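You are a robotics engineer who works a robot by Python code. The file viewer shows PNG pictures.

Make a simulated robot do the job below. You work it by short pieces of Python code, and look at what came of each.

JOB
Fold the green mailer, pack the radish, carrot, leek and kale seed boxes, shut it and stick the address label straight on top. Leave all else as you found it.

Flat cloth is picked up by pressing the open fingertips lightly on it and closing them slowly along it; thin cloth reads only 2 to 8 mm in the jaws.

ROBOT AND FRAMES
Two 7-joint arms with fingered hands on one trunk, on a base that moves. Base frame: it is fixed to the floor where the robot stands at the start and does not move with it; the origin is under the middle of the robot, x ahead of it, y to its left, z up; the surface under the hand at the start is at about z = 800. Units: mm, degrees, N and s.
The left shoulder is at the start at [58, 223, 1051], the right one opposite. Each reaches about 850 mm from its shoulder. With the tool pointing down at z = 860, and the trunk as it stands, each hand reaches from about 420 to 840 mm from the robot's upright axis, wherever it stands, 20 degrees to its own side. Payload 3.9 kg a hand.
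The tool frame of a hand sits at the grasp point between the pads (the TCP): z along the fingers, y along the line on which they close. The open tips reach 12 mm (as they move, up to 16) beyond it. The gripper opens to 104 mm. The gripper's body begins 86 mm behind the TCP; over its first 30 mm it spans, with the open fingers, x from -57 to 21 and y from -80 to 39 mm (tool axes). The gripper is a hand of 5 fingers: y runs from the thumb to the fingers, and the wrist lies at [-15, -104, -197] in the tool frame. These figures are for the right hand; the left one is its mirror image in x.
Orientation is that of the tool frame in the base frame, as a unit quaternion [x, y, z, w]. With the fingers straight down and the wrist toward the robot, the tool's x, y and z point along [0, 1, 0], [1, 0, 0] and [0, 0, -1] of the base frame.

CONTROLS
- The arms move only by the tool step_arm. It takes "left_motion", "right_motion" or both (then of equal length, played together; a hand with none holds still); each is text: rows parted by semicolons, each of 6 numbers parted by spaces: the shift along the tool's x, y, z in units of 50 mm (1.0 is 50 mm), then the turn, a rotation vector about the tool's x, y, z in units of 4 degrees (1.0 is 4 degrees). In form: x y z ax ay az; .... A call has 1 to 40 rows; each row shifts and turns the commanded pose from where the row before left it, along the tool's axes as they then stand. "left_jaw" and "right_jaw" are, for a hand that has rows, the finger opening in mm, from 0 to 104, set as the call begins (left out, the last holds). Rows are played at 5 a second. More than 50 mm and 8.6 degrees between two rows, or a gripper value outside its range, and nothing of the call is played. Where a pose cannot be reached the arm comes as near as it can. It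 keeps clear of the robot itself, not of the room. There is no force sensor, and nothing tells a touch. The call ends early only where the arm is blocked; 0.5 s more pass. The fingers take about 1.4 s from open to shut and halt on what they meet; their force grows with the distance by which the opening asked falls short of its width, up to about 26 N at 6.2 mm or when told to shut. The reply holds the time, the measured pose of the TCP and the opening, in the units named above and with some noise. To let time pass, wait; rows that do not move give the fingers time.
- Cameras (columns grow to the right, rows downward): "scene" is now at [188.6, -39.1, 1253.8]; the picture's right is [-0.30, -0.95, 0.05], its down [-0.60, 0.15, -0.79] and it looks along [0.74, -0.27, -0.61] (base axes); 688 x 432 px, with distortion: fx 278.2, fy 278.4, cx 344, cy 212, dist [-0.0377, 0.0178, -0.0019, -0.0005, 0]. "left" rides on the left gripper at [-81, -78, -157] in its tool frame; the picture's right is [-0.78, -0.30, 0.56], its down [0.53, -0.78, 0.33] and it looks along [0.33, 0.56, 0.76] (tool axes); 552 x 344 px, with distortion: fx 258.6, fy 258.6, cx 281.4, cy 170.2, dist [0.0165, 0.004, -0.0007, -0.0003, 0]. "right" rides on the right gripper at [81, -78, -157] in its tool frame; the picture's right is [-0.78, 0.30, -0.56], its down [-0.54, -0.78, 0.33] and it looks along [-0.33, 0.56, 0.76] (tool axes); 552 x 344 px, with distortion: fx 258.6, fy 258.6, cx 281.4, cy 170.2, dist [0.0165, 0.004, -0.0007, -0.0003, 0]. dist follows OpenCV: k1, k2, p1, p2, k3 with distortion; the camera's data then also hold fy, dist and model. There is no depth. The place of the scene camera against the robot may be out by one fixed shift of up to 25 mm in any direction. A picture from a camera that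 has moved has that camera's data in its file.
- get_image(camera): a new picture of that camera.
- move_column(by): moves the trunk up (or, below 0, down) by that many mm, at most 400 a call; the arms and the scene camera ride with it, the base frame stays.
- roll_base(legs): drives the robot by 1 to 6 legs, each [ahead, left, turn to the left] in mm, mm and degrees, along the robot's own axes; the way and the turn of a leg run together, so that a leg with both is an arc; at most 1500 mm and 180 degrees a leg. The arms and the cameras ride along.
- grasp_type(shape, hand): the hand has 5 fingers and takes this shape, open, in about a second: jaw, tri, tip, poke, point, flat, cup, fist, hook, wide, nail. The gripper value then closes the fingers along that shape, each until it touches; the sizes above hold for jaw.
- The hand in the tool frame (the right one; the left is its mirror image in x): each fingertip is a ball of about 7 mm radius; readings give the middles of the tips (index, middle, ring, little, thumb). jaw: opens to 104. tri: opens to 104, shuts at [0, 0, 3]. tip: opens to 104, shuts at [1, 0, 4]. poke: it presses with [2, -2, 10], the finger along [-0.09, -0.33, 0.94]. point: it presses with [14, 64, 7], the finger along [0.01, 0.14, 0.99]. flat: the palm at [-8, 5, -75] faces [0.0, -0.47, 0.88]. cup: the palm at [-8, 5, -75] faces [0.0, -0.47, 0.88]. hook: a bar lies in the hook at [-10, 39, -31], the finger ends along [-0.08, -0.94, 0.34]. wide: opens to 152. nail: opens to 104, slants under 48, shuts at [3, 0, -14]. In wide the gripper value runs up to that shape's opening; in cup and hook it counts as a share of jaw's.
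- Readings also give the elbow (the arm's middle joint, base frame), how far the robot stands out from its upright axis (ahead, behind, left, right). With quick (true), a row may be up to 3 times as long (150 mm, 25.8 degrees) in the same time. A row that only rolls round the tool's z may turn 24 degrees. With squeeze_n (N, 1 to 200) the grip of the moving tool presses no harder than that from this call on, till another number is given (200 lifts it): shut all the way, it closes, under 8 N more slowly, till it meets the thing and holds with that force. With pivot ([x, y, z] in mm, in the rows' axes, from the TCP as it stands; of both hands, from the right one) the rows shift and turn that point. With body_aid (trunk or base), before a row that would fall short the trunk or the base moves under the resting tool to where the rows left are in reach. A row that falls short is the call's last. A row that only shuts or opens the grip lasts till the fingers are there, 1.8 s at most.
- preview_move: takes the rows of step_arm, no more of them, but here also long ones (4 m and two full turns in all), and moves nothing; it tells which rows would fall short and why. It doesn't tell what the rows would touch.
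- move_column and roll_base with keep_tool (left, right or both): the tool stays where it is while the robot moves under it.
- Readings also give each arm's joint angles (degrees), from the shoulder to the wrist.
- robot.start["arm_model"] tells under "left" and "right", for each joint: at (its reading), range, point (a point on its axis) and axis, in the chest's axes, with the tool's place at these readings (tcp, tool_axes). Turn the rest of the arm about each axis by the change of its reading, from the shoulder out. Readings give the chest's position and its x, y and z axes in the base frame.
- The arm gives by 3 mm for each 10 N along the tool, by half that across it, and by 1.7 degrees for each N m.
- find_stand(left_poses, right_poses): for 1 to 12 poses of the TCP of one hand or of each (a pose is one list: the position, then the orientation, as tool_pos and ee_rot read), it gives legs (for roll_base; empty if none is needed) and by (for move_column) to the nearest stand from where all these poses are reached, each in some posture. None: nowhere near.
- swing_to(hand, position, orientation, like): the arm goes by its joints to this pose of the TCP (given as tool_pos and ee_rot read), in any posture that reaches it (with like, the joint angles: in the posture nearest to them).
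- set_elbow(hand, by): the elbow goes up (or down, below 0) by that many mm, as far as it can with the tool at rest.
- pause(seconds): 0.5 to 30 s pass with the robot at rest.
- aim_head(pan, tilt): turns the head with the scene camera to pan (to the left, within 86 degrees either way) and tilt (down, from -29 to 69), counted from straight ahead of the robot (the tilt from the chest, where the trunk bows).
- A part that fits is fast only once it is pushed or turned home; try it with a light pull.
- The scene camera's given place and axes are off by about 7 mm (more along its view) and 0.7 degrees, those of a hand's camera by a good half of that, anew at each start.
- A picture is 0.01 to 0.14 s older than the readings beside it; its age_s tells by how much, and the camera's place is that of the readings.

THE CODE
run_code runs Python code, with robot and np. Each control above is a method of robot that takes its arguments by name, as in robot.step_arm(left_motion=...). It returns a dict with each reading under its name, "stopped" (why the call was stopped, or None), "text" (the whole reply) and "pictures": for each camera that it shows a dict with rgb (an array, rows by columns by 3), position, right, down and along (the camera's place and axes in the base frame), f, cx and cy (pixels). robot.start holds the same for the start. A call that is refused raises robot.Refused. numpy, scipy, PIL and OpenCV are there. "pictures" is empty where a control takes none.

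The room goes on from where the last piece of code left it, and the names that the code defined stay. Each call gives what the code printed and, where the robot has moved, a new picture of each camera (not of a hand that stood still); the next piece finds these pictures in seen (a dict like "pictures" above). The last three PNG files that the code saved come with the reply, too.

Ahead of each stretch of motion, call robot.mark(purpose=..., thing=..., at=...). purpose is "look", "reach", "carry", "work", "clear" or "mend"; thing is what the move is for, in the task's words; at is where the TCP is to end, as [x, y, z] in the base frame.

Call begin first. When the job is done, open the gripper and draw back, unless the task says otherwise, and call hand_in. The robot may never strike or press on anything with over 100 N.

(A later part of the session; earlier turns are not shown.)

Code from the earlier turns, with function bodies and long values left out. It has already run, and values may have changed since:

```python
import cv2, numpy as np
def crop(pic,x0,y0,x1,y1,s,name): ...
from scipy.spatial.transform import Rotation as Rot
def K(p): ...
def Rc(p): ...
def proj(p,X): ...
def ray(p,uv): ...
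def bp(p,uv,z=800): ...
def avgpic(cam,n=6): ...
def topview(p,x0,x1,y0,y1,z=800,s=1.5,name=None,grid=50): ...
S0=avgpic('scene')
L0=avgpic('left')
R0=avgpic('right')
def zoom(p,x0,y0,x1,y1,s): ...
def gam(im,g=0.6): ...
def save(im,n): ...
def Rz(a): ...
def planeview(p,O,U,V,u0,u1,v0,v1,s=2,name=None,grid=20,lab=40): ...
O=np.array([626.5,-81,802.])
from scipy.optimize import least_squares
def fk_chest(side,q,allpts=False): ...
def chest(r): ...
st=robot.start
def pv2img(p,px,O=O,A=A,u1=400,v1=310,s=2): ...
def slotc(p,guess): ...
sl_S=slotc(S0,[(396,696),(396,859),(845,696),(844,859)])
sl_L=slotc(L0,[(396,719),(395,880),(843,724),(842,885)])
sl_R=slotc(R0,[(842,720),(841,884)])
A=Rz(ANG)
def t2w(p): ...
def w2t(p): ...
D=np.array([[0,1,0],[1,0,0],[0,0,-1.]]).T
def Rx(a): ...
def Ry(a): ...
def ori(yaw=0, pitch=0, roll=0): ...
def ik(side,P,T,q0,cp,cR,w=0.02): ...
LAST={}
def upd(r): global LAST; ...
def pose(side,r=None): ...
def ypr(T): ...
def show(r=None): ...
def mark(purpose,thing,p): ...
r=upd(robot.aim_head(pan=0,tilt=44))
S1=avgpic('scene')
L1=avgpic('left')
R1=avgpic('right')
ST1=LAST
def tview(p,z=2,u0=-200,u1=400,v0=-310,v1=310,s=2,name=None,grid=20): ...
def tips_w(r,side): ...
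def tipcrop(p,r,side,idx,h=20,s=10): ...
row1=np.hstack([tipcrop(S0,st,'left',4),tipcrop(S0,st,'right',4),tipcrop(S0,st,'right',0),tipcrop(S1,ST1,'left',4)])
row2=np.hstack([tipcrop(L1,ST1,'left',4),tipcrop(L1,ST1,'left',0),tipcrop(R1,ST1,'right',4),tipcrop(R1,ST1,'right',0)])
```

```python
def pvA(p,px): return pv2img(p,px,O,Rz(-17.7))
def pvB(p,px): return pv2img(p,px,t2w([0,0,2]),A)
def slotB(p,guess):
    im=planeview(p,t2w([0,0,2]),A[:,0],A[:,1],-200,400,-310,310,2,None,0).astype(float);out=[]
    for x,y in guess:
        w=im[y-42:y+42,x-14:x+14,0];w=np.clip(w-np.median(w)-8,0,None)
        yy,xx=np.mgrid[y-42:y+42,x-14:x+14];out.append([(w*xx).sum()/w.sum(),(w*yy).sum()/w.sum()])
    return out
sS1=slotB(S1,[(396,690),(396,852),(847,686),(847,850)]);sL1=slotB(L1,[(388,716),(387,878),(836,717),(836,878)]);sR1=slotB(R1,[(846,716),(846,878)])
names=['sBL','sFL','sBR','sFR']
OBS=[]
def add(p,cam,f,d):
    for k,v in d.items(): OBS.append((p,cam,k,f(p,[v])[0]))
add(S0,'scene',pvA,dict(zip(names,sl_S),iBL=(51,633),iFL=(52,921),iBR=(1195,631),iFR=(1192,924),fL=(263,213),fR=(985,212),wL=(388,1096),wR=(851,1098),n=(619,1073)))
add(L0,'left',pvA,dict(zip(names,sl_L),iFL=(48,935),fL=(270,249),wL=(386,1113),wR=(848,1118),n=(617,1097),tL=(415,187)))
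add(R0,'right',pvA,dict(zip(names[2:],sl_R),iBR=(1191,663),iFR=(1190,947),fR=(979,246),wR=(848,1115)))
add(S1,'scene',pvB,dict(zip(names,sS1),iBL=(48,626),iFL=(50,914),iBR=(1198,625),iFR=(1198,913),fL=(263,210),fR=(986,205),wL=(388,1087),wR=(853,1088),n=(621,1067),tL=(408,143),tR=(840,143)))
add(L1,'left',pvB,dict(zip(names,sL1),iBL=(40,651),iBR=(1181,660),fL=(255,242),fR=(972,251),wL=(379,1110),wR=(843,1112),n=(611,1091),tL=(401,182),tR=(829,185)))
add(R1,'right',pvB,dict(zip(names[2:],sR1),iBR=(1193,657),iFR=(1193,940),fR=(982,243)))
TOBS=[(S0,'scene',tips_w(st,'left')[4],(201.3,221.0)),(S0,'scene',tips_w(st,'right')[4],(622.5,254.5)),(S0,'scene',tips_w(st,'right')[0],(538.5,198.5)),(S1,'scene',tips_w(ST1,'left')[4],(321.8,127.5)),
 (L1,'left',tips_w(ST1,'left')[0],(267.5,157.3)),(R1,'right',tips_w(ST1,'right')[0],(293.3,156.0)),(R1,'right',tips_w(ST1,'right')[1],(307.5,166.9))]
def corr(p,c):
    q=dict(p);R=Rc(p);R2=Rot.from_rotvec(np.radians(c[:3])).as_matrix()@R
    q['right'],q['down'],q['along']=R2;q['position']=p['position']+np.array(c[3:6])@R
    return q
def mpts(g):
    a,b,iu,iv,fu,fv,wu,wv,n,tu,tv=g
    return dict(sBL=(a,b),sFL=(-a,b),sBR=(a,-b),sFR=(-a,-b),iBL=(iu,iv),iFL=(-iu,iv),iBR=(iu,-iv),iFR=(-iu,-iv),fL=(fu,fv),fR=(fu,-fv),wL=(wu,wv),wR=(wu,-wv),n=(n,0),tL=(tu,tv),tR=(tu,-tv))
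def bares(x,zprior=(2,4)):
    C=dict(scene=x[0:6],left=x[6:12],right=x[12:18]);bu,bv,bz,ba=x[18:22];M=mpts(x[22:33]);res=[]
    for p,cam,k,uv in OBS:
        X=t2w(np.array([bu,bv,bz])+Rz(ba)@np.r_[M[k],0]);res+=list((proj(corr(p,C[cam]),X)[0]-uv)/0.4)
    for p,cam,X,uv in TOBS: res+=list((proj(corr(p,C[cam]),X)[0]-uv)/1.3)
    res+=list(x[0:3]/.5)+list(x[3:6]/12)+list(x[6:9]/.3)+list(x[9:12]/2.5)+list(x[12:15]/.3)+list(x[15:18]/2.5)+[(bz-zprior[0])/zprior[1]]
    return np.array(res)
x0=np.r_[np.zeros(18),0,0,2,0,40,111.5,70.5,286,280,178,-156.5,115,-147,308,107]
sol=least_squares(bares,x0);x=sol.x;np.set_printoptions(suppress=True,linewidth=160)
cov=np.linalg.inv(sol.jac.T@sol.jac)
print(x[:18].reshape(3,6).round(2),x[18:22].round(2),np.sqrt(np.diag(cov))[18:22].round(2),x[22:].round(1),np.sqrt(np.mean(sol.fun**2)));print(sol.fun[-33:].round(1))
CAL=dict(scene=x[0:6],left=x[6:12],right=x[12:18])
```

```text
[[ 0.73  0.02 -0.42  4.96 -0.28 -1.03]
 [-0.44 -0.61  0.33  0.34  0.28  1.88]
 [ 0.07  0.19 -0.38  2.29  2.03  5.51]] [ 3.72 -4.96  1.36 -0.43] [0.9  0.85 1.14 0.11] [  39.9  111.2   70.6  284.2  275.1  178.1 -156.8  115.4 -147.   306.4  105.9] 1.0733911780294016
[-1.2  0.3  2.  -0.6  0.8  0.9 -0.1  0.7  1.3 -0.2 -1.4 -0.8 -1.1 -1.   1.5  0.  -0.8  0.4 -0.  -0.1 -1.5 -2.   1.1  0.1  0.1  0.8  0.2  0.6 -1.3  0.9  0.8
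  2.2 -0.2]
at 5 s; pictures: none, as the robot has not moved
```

```python
from scipy.spatial.transform import Slerp
from scipy.interpolate import PchipInterpolator
CMD={s:pose(s) for s in ['left','right']}
CMD['left']=(CMD['left'][0],CMD['left'][1])
def resync(side): CMD[side]=pose(side)
def dense(side,wps,start=None):
    P0,T0=start or CMD[side]
    Ps=[P0]+[np.array(w[0],float) for w in wps];Ts=[T0]
    for w in wps: Ts.append(Ts[-1] if len(w)<2 or w[1] is None else w[1])
    return np.array(Ps),Rot.from_matrix(np.array(Ts))
def path(side,wps,v=40,w=7.5,smooth=True,ease=True,n=None,start=None):
    Ps,Rs=dense(side,wps,start)
    d=np.maximum(np.linalg.norm(np.diff(Ps,axis=0),axis=1)/v,np.degrees((Rs[:-1].inv()*Rs[1:]).magnitude())/w);d=np.maximum(d,1e-3)
    s=np.r_[0,np.cumsum(d)]
    fP=PchipInterpolator(s,Ps) if smooth and len(s)>2 else (lambda t:np.stack([np.interp(t,s,Ps[:,i]) for i in range(3)],1))
    fR=Slerp(s,Rs)
    tt=np.linspace(0,s[-1],400);PP=fP(tt);RR=fR(tt)
    dd=np.maximum(np.linalg.norm(np.diff(PP,axis=0),axis=1)/v,np.degrees((RR[:-1].inv()*RR[1:]).magnitude())/w)+1e-9;ss=np.r_[0,np.cumsum(dd)]
    need=int(np.ceil(ss[-1]-1e-4+(1.4 if ease and ss[-1]>1.5 else 0)));N=max(n or 0,need,1)
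    wt=np.ones(N)
    if ease and ss[-1]>1.5 and N>=4: wt[[0,-1]]=.45;wt[[1,-2]]=.85
    t=np.clip(np.interp(np.cumsum(wt)/wt.sum()*ss[-1],ss,tt),0,s[-1])
    return list(zip(fP(t),fR(t).as_matrix()))
def rows(side,seq,start=None):
    P,T=start or CMD[side];out=[]
    for P2,T2 in seq:
        d=T.T@(P2-P)/50;a=np.degrees(Rot.from_matrix(T.T@T2).as_rotvec())/4
        out.append(' '.join('%.4f'%x for x in np.r_[d,a]));P,T=P2,T2
    return '; '.join(out)
def mkseq(left=None,right=None,**kw):
    W={s:w for s,w in (('left',left),('right',right)) if w is not None}
    N=max(len(path(s,w,**kw)) for s,w in W.items());kw=dict(kw,n=max(N,kw.get('n') or 0))
    return {s:path(s,w,**kw) for s,w in W.items()}
def play(seqs,lj=None,rj=None,sq=None,quiet=False,**extra):
    N=max(len(q) for q in seqs.values());seqs={s:list(q)+[q[-1]]*(N-len(q)) for s,q in seqs.items()}
    for i in range(0,N,40):
        a={s+'_motion':rows(s,q[i:i+40]) for s,q in seqs.items()}
        if lj is not None and i==0: a['left_jaw']=lj
        if rj is not None and i==0: a['right_jaw']=rj
        if sq is not None and i==0: a['squeeze_n']=sq
        r=upd(robot.step_arm(**a,**extra))
        for s,q in seqs.items(): CMD[s]=q[i:i+40][-1]
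        if r['stopped']:
            print(r['text']);raise RuntimeError('stopped')
    if not quiet:
        for s in seqs:
            P,T=pose(s);print(s,P.round(1),ypr(T).round(1),'err',(P-CMD[s][0]).round(1),np.degrees(Rot.from_matrix(T@CMD[s][1].T).as_rotvec()).round(1),'w',r[s+'_grip_width'],'q',np.round(r[s+'_joint angles']).astype(int).tolist())
    return r
def go(left=None,right=None,lj=None,rj=None,sq=None,quiet=False,**kw): return play(mkseq(left,right,**kw),lj,rj,sq,quiet)
def pvs(seqs):
    N=max(len(q) for q in seqs.values());seqs={s:list(q)+[q[-1]]*(N-len(q)) for s,q in seqs.items()}
    if N>40:
        idx=np.unique(np.linspace(0,N-1,40).round().astype(int));seqs={s:[q[i] for i in idx] for s,q in seqs.items()}
    r=robot.preview_move(**{s+'_motion':rows(s,q) for s,q in seqs.items()});print(N,'rows:',r['text'])
def pv(left=None,right=None,**kw): pvs(mkseq(left,right,**kw))
Lw=[([-20,70,200],ori(-55)),([8,70,40],ori(-90))]
Rw=[([-170,-170,190],ori(0,5)),([-150,-50,50],ori(0,10))]
pv(Lw,Rw)
```

```text
15 rows: every row is in reach
left fingertips at the last pose, as now bent (base frame): [[632.0, -69.0, 838.0], [648.0, -75.0, 837.0], [664.0, -81.0, 841.0], [679.0, -83.0, 860.0], [673.0, 41.0, 839.0]]
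right fingertips at the last pose, as now bent (base frame): [[525.0, -94.0, 857.0], [520.0, -110.0, 856.0], [515.0, -126.0, 860.0], [505.0, -139.0, 879.0], [413.0, -64.0, 837.0]]
at 5 s; pictures: scene
```

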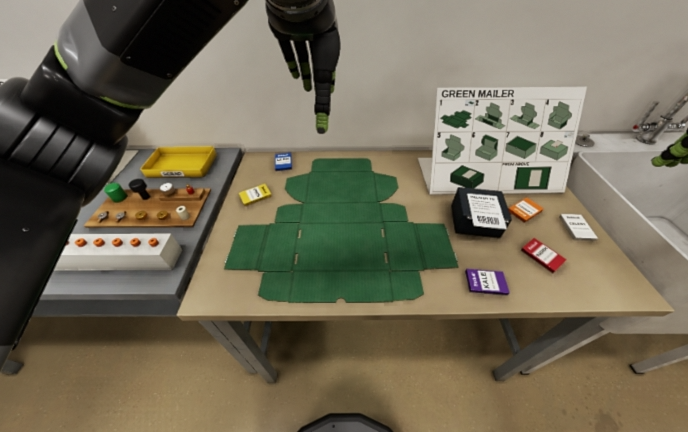

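```python
mark('reach','green mailer',[-150,-50,40])
upd(robot.grasp_type(shape='nail',hand='right'))
print(LAST['right_fingertips'])
Lw=[([-20,70,200],ori(-55)),([8,70,28],ori(-90))]
Rw=[([-170,-170,190],ori(0,5)),([-155,-50,36],ori(0,10))]
go(Lw,Rw,lj=30,rj=36)
print(LAST['right_fingertips'],LAST['left_fingertips']);show()
```

```text
[[1.1, 59.2, 3.4], [-8.6, -3.8, -45.4], [-25.5, -6.9, -51.9], [-36.2, -9.0, -57.3], [-0.1, -59.5, 1.3]]
left [ 7.2 71.7 28.8] [-89.9   0.2   0.1] err [-0.8  1.7  0.8] [-0.2 -0.1  0.1] w 29.5 q [62, 21, -61, 59, 91, -71, -65]
right [-155.1  -50.3   35.8] [ 0.1  9.9 -0.5] err [-0.1 -0.3 -0.2] [-0.5  0.1  0.1] w 36.9 q [47, 28, -82, 124, 2, -96, 83]
[[1.2, 25.1, -14.3], [-9.2, -3.0, -46.9], [-24.4, -7.1, -54.6], [-36.7, -8.2, -62.2], [1.7, -26.2, -14.9]] [[-6.2, 21.8, 4.4], [10.9, 22.4, 3.6], [27.3, 23.7, -0.5], [42.9, 24.6, -11.5], [0.5, -23.0, 3.4]]
left [ 7.2 71.7 28.8] [-89.9   0.2   0.1] jaw 29.5 q [62, 21, -61, 59, 91, -71, -65] elb [-248.  319.  241.]
right [-155.1  -50.3   35.8] [ 0.1  9.9 -0.5] nail 36.9 q [47, 28, -82, 124, 2, -96, 83] elb [-315. -366.  182.]
at 11 s; pictures: scene, right, left
```

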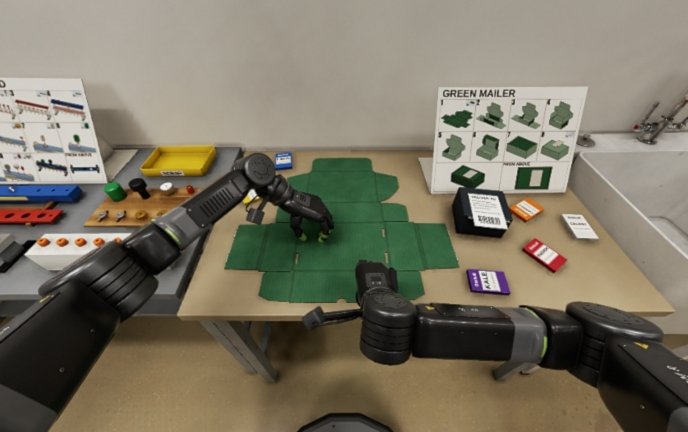

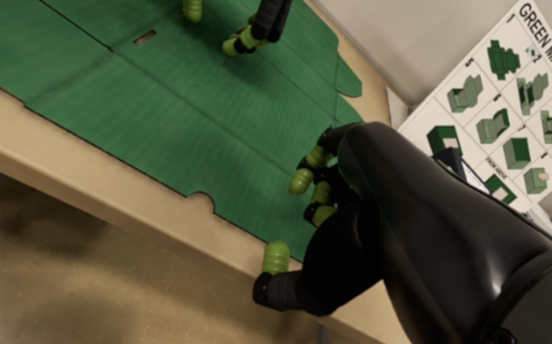

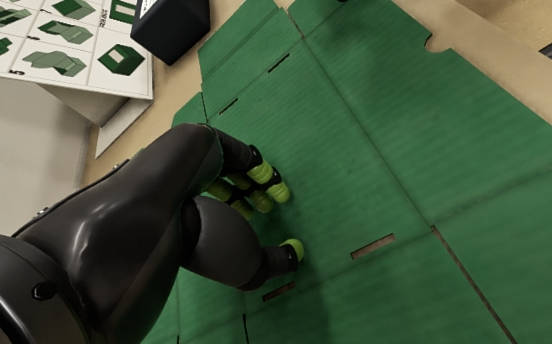

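```python
def grab(n=4,cams=('scene','left','right')):
    global PIC,PR
    PIC={c:corr(avgpic(c,n),CAL[c]) for c in cams};RAW.append(({c:corr(PIC[c],np.zeros(6)) for c in cams},LAST));PR=LAST
    return PIC
RAW=[]
S2=avgpic('scene');L2=avgpic('left');R2=avgpic('right');ST2=LAST
save(gam(zoom(R2,230,140,370,330,6),.55),'a.png')
tview(corr(R2,CAL['right']),1.5,-200,100,-150,150,4,'b.png');tview(corr(L2,CAL['left']),1.5,-200,100,-150,150,4,'c.png');
```

```text
at 11 s; pictures: a.png, b.png, c.png
```

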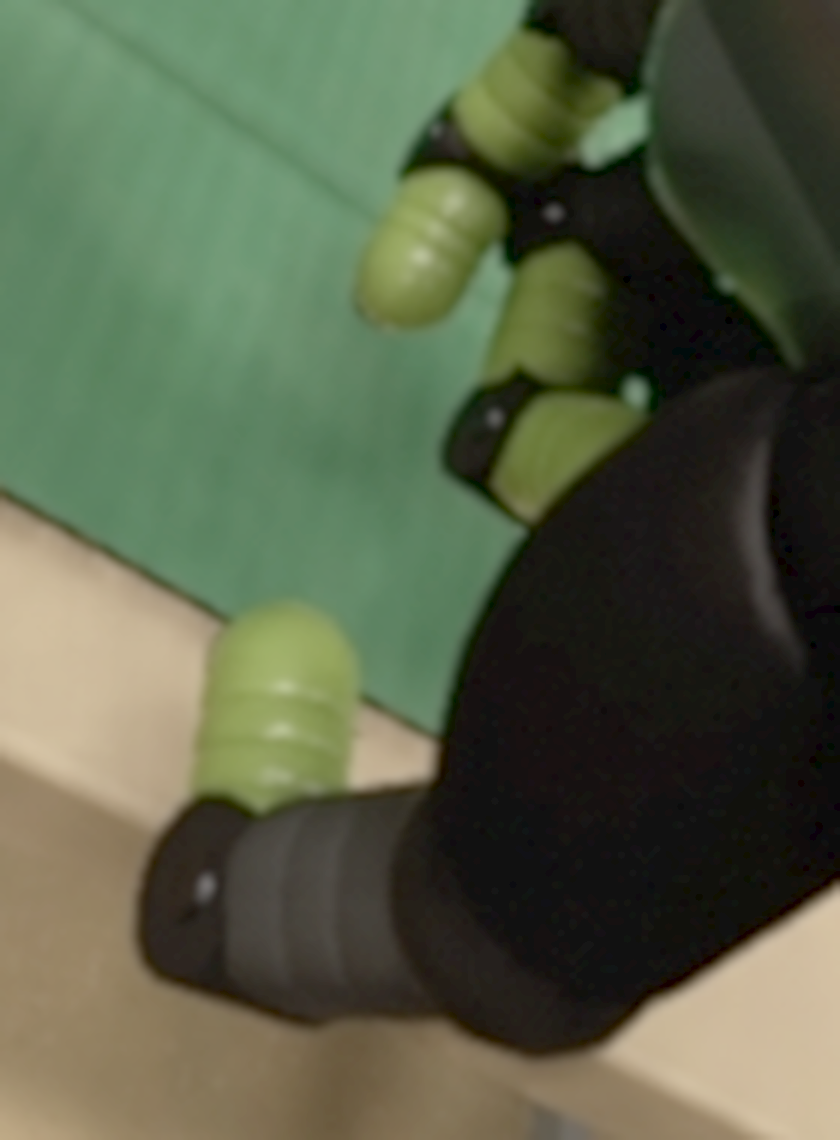

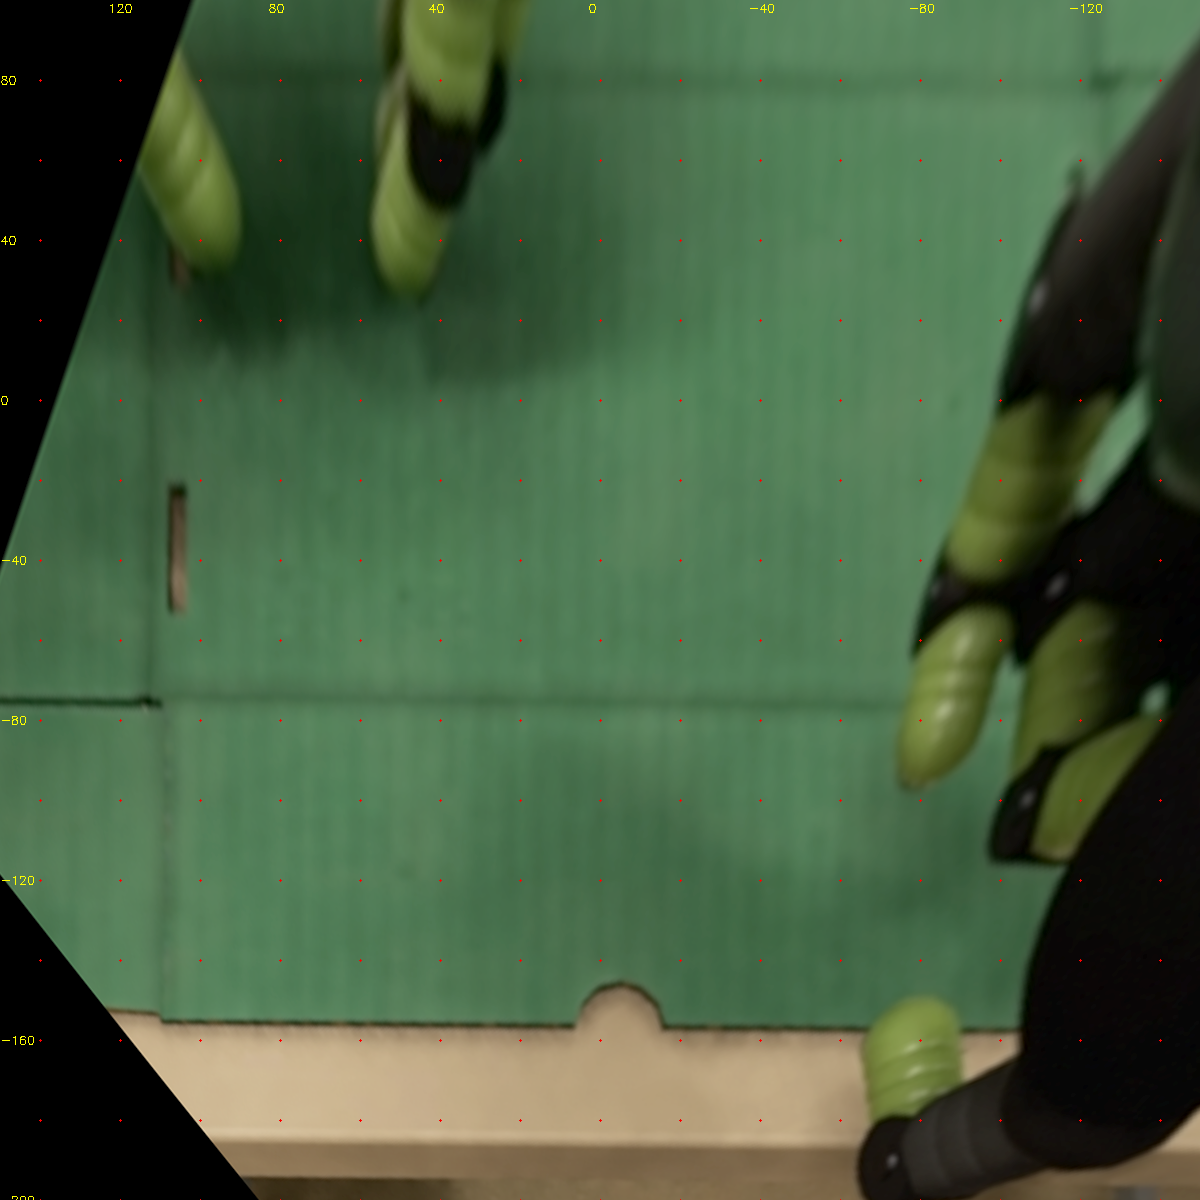

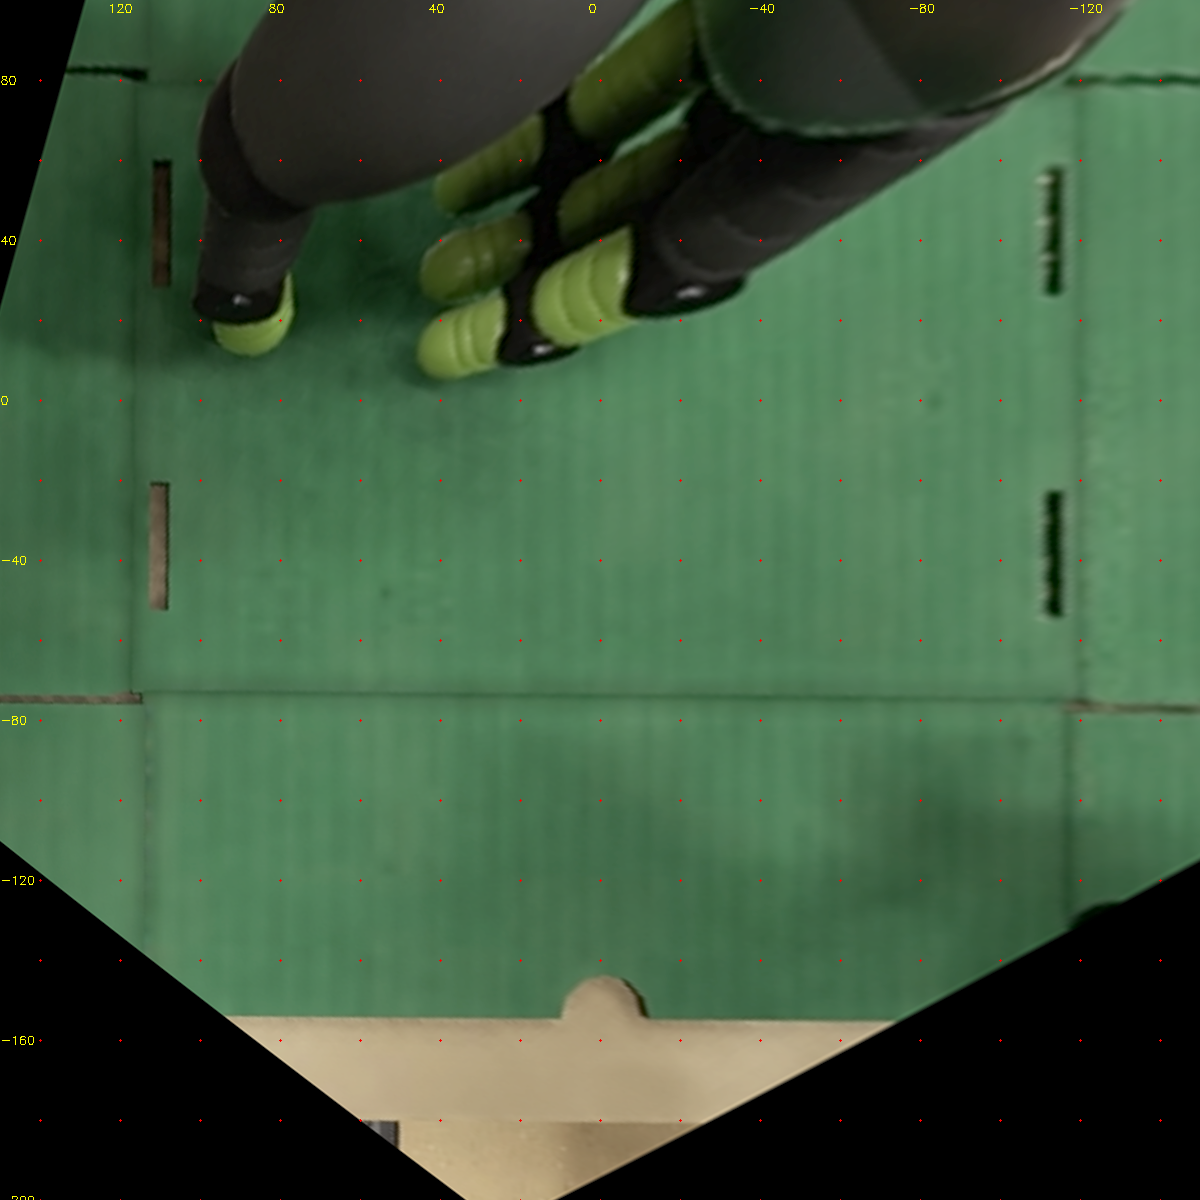

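```python
def toolray(p,r,side,uv):
    R=Rot.from_quat(r[side+'_ee_rot']).as_matrix();o=(p['position']-np.array(r[side+'_tool_pos']))@R;return o,ray(p,uv)@R
def atx(p,r,side,uv,x):
    o,d=toolray(p,r,side,uv);t=(np.array(x)-o[0])/d[:,0];return o+d*t[:,None]
pc=corr(R2,CAL['right'])
px=np.array([(283,675),(272,790),(205,890),(268,895),(403,275),(450,200),(440,135)])/6+[230,140]-.42
print(atx(pc,ST2,'right',px,[1.7,1.7,10,1.7,1.2,1.2,8]).round(1))
```

```text
[[  1.7 -28.8 -18.1]
 [  1.7 -40.3 -22.7]
 [ 10.  -52.1 -31.5]
 [  1.7 -49.5 -27.3]
 [  1.2  20.8 -15.6]
 [  1.2  29.7 -21. ]
 [  8.   32.4 -26.3]]
at 11 s; pictures: none, as the robot has not moved
```

```python
def at(pt,off,T): return (np.array(pt,float)-T@np.array(off,float),T)
def tip(side,i,r=None):
    r=r or LAST;return w2t(tips_w(r,side)[i])
TH=np.array([1.7,-26.2,-14.9]);T5=ori(0,5)
mark('reach','green mailer',at([-168,-48,10],TH,T5)[0])
go([([8,70,14],None)],[at([-168,-48,13],TH,T5)],v=15)
print(tip('left',0),tip('right',4))
go([([8,70,11.5],None)],[at([-168,-48,10],TH,T5)],v=3)
print(tip('left',0),tip('right',4),LAST['right_fingertips'][4],LAST['left_fingertips'])
```

```text
left [ 8.9 71.  14.1] [-89.9   0.2   0.1] err [0.9 1.  0.1] [-0.2 -0.1  0.1] w 29.6 q [61, 20, -61, 57, 90, -70, -66]
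right [-140.5  -50.     0.2] [ 0.1  5.1 -0. ] err [ 0.1 -0.3 -0.2] [-0.  -0.1  0.1] w 36.9 q [46, 28, -81, 116, 6, -89, 81]
[ 2.75380789 49.15299453  9.76333338] [-167.95326194  -48.37895382   12.71603972]
left [ 8.9 70.9 14. ] [-89.9   0.3   0.3] err [0.9 0.9 2.5] [-0.3 -0.3  0.1] w 29.7 q [61, 20, -61, 57, 90, -70, -67]
right [-140.8  -50.1   -1.5] [ 0.1  5.1 -0. ] err [-0.2 -0.4  1.1] [-0.  -0.1  0.1] w 36.9 q [45, 28, -81, 116, 6, -88, 82]
[ 2.79448221 49.05062939  9.68554483] [-168.23874026  -48.47116081   11.01603972] [1.7, -26.2, -14.9] [[-6.2, 21.8, 4.4], [10.9, 22.4, 3.6], [27.3, 23.7, -0.5], [42.9, 24.6, -11.5], [0.5, -23.0, 3.4]]
at 13 s; pictures: scene, right, left
```

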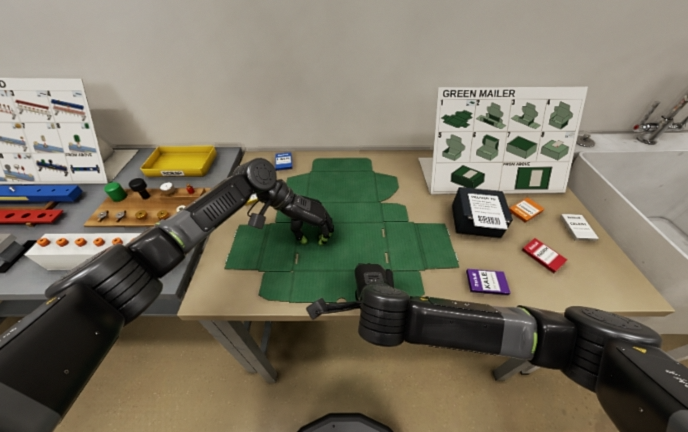

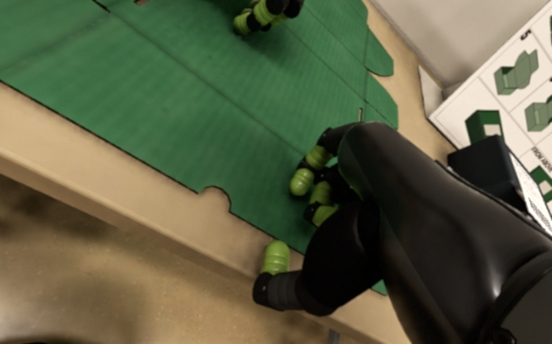

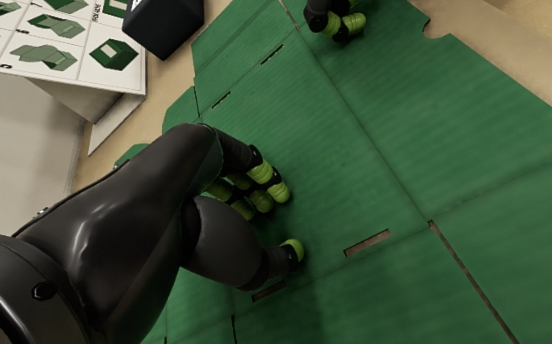

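```python
mark('work','green mailer front wall',at([-156,-48,10],TH,T5)[0])
go(None,[at([-156.5,-48,10],TH,T5)],v=3)
print(tip('right',4),LAST['right_fingertips'][4]);show()
R3=avgpic('right',3);L3=avgpic('left',3)
save(gam(np.hstack([zoom(R3,200,180,330,310,6),zoom(L3,350,0,480,130,6)]),.6),'a.png')
```

```text
right [-130.3  -50.3   -2.3] [ 0.1  5.1 -0. ] err [-1.2 -0.6  0.3] [-0.  -0.1  0.1] w 36.9 q [46, 27, -80, 114, 6, -87, 80]
[-158.59429368  -47.73532023   10.33500403] [2.6, -27.1, -15.1]
left [ 9.5 70.7 13.9] [-89.9   0.2   0.3] jaw 30.3 q [61, 20, -61, 57, 90, -70, -67] elb [-247.  313.  237.]
right [-130.3  -50.3   -2.3] [ 0.1  5.1 -0. ] nail 36.9 q [46, 27, -80, 114, 6, -87, 80] elb [-311. -360.  178.]
at 14 s; pictures: scene, right, a.png
```

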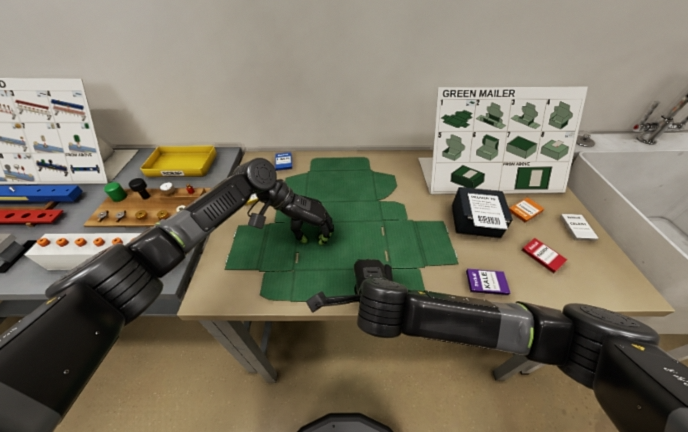

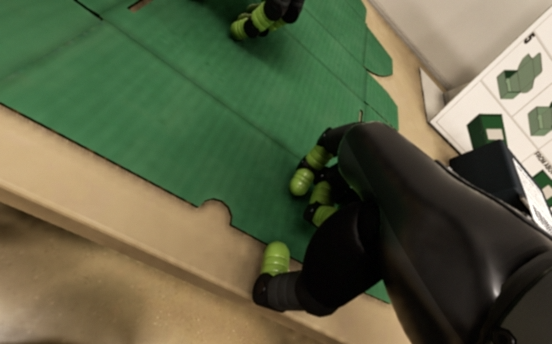

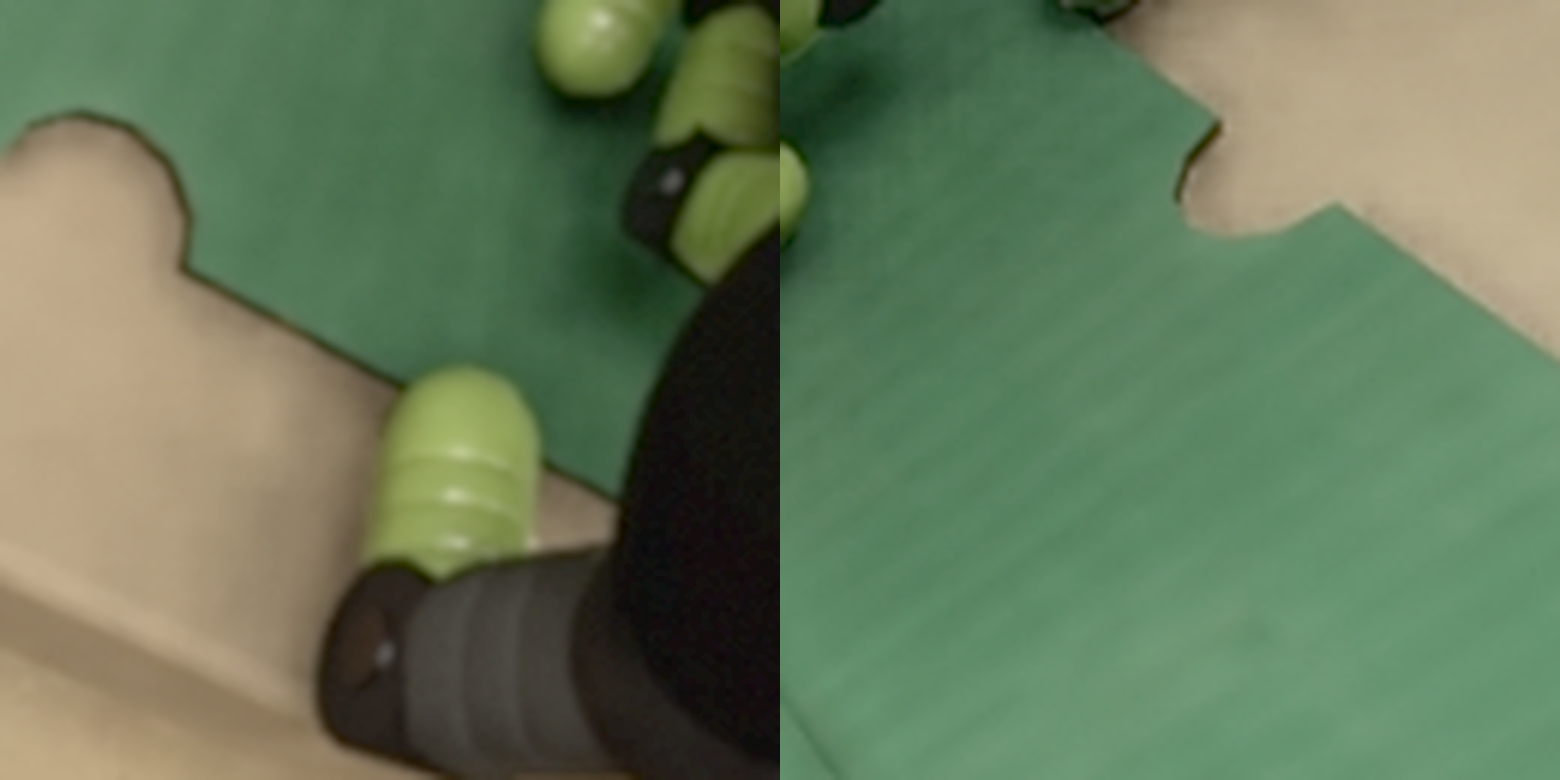

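```python
tview(corr(R3,CAL['right']),2,-200,0,-150,150,4,'a.png');tview(corr(L3,CAL['left']),2,-200,100,-150,150,4,'b.png');
save(gam(zoom(L3,290,0,450,70,9),.6),'c.png')
```

```text
at 14 s; pictures: a.png, b.png, c.png
```

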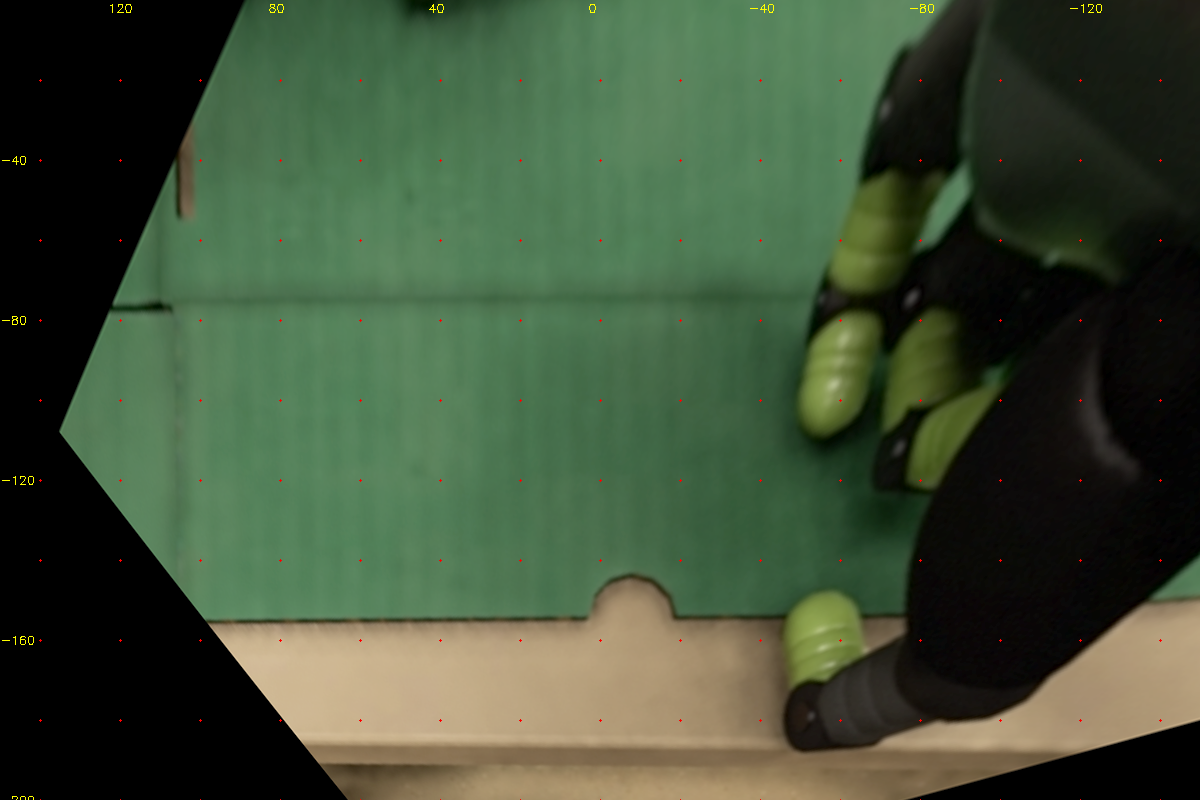

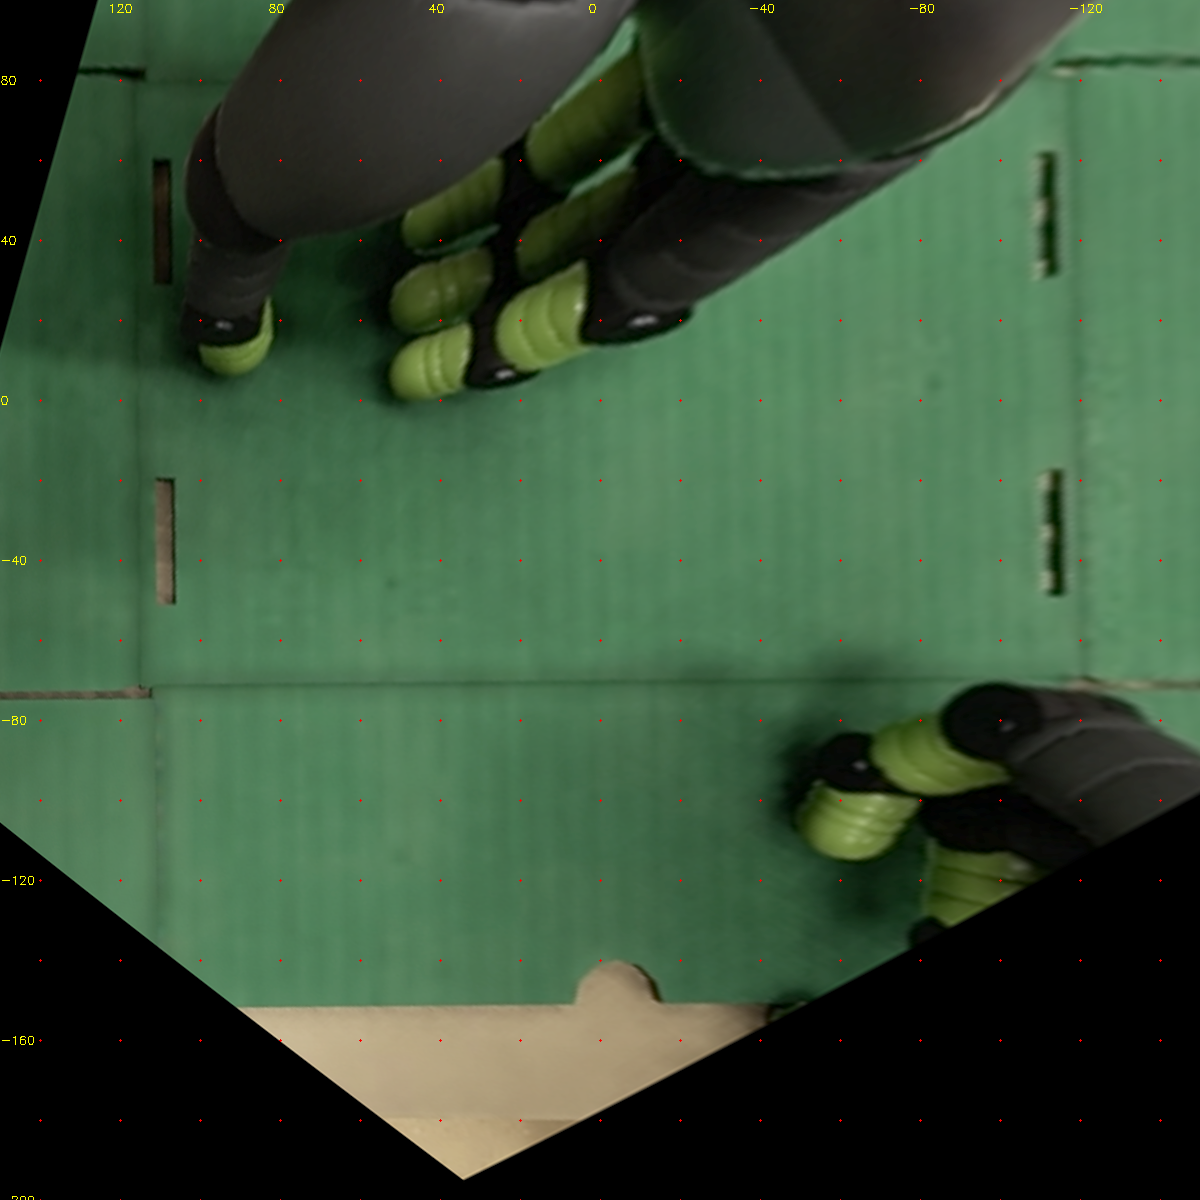

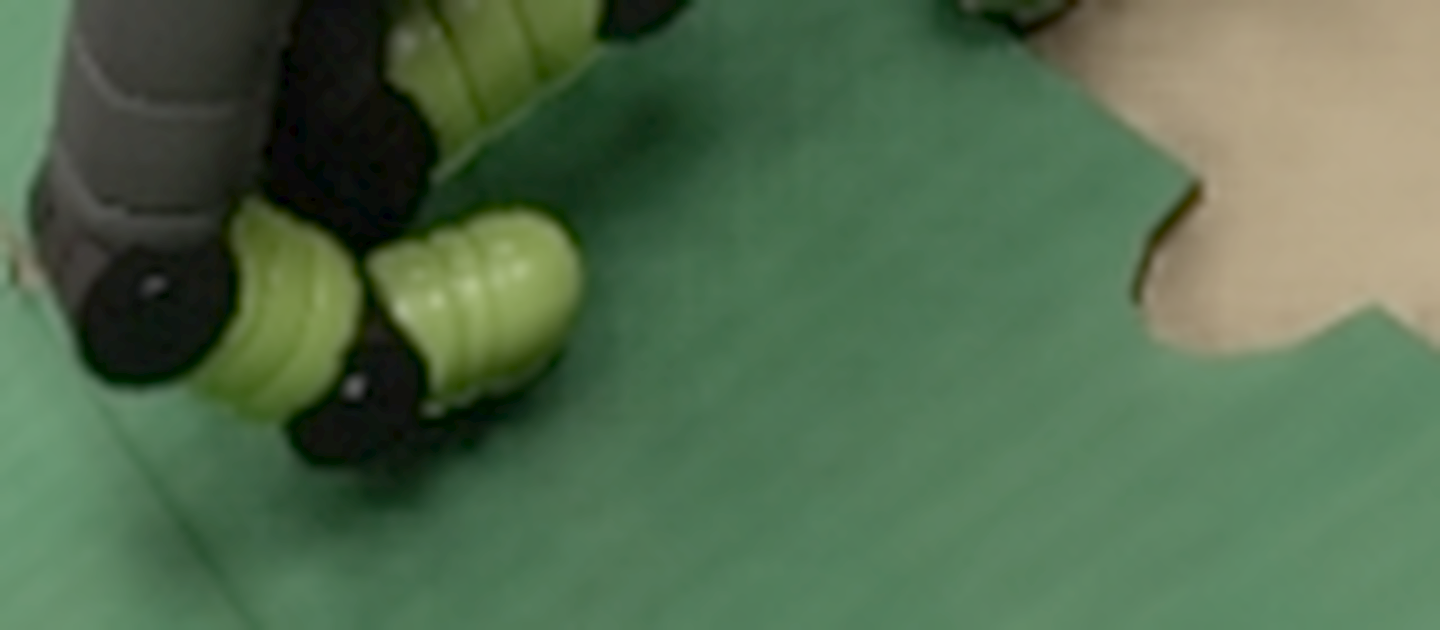

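```python
def arcF(a,R,hu=-73,hz=1.5,v=-48): return np.array([hu-R*np.cos(np.radians(a)),v,hz+R*np.sin(np.radians(a))])
go(None,[at(np.array([-156.5,-48,10])+arcF(a,80)-arcF(0,80),TH,T5) for a in (4,8,12,16)],v=5)
print(tip('right',4),LAST['right_fingertips'][4]);show()
```

```text
right [-125.6  -48.1   19.5] [ 0.1  5.1 -0. ] err [0.4 1.6 0. ] [-0.  -0.1  0.1] w 36.2 q [48, 27, -79, 116, 9, -90, 80]
[-152.87474547  -46.19436623   31.62635586] [2.0, -26.1, -14.5]
left [ 9.5 70.6 14.3] [-89.9   0.3   0.3] jaw 28.6 q [61, 20, -61, 57, 90, -70, -67] elb [-247.  313.  237.]
right [-125.6  -48.1   19.5] [ 0.1  5.1 -0. ] nail 36.2 q [48, 27, -79, 116, 9, -90, 80] elb [-306. -362.  186.]
at 16 s; pictures: scene, right
```

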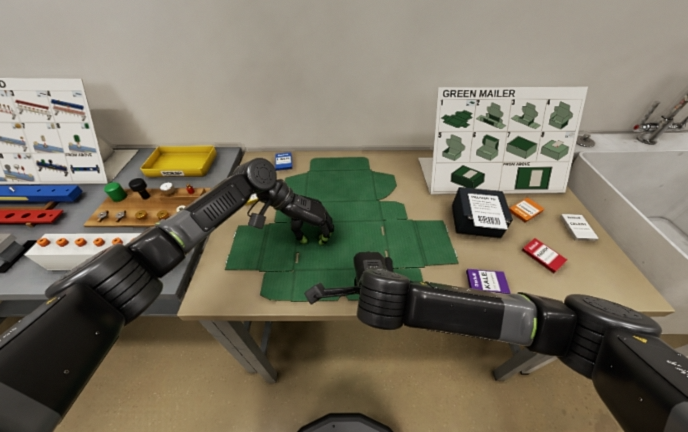

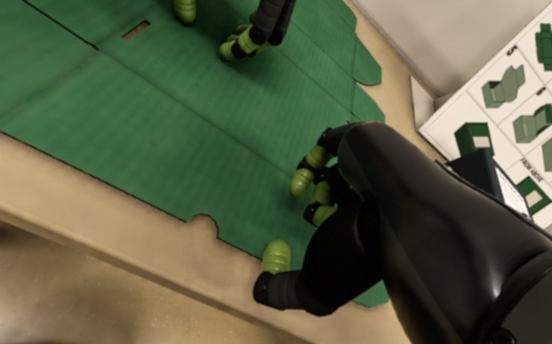

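```python
T30=ori(10,32)
TH44=np.array([1.7,-30,-15])
Lw=[([-54,84,11.3],ori(-90.6))]
Rw=[at([-205,-42,30],TH44,ori(5,18)),at([-240,-40,5],TH44,T30)]
pv(Lw,Rw,v=18,w=5)
```

```text
8 rows: every row is in reach
left fingertips at the last pose, as now bent (base frame): [[588.0, -2.0, 808.0], [604.0, -8.0, 808.0], [619.0, -14.0, 812.0], [634.0, -21.0, 824.0], [608.0, 39.0, 809.0]]
right fingertips at the last pose, as now bent (base frame): [[432.0, -51.0, 833.0], [388.0, -56.0, 845.0], [379.0, -71.0, 851.0], [373.0, -82.0, 856.0], [388.0, -45.0, 807.0]]
at 16 s; pictures: scene
```

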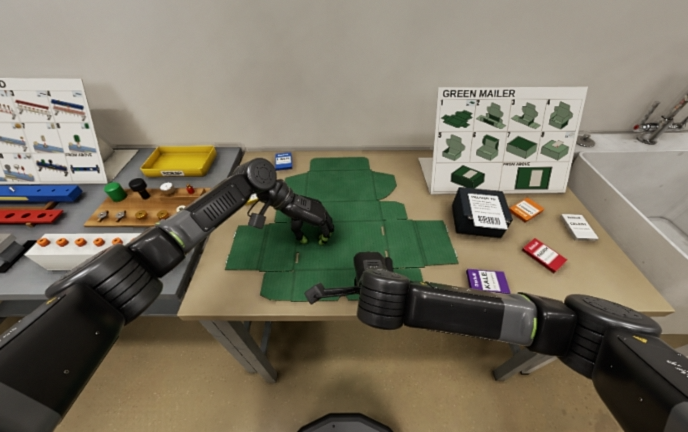

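```python
Lw=[([-10,79,11.3],ori(-90.3)),([-54,84,11.3],ori(-90.6))]
mark('carry','green mailer',[-54,84,11.3])
go(Lw,Rw,rj=44,v=14,w=4)
print(LAST['right_fingertips'],tip('right',4),tip('right',0))
grab();tview(PIC['scene'],2,-300,350,-330,330,2,'a.png');tview(PIC['right'],2,-280,0,-150,150,4,'b.png');
```

```text
left [-52.1  84.7  15.2] [-90.4   0.5   0.2] err [1.9 0.7 3.9] [-0.5 -0.2  0.2] w 30.0 q [55, 31, -62, 78, 90, -67, -57]
right [-206.7  -35.4    7.9] [10.  31.8 -0.3] err [ 0.1  0.4 -0.3] [-0.3  0.2 -0.2] w 44.3 q [37, 32, -101, 124, -39, -88, 92]
[[0.7, 29.6, -13.5], [-9.2, -3.0, -46.9], [-24.4, -7.1, -54.6], [-36.7, -8.2, -62.2], [0.8, -30.3, -15.1]] [-240.06042223  -40.42613433    4.77915366] [-189.05757359  -31.57130737   34.95996661]
at 18 s; pictures: scene, right, left, a.png, b.png
```

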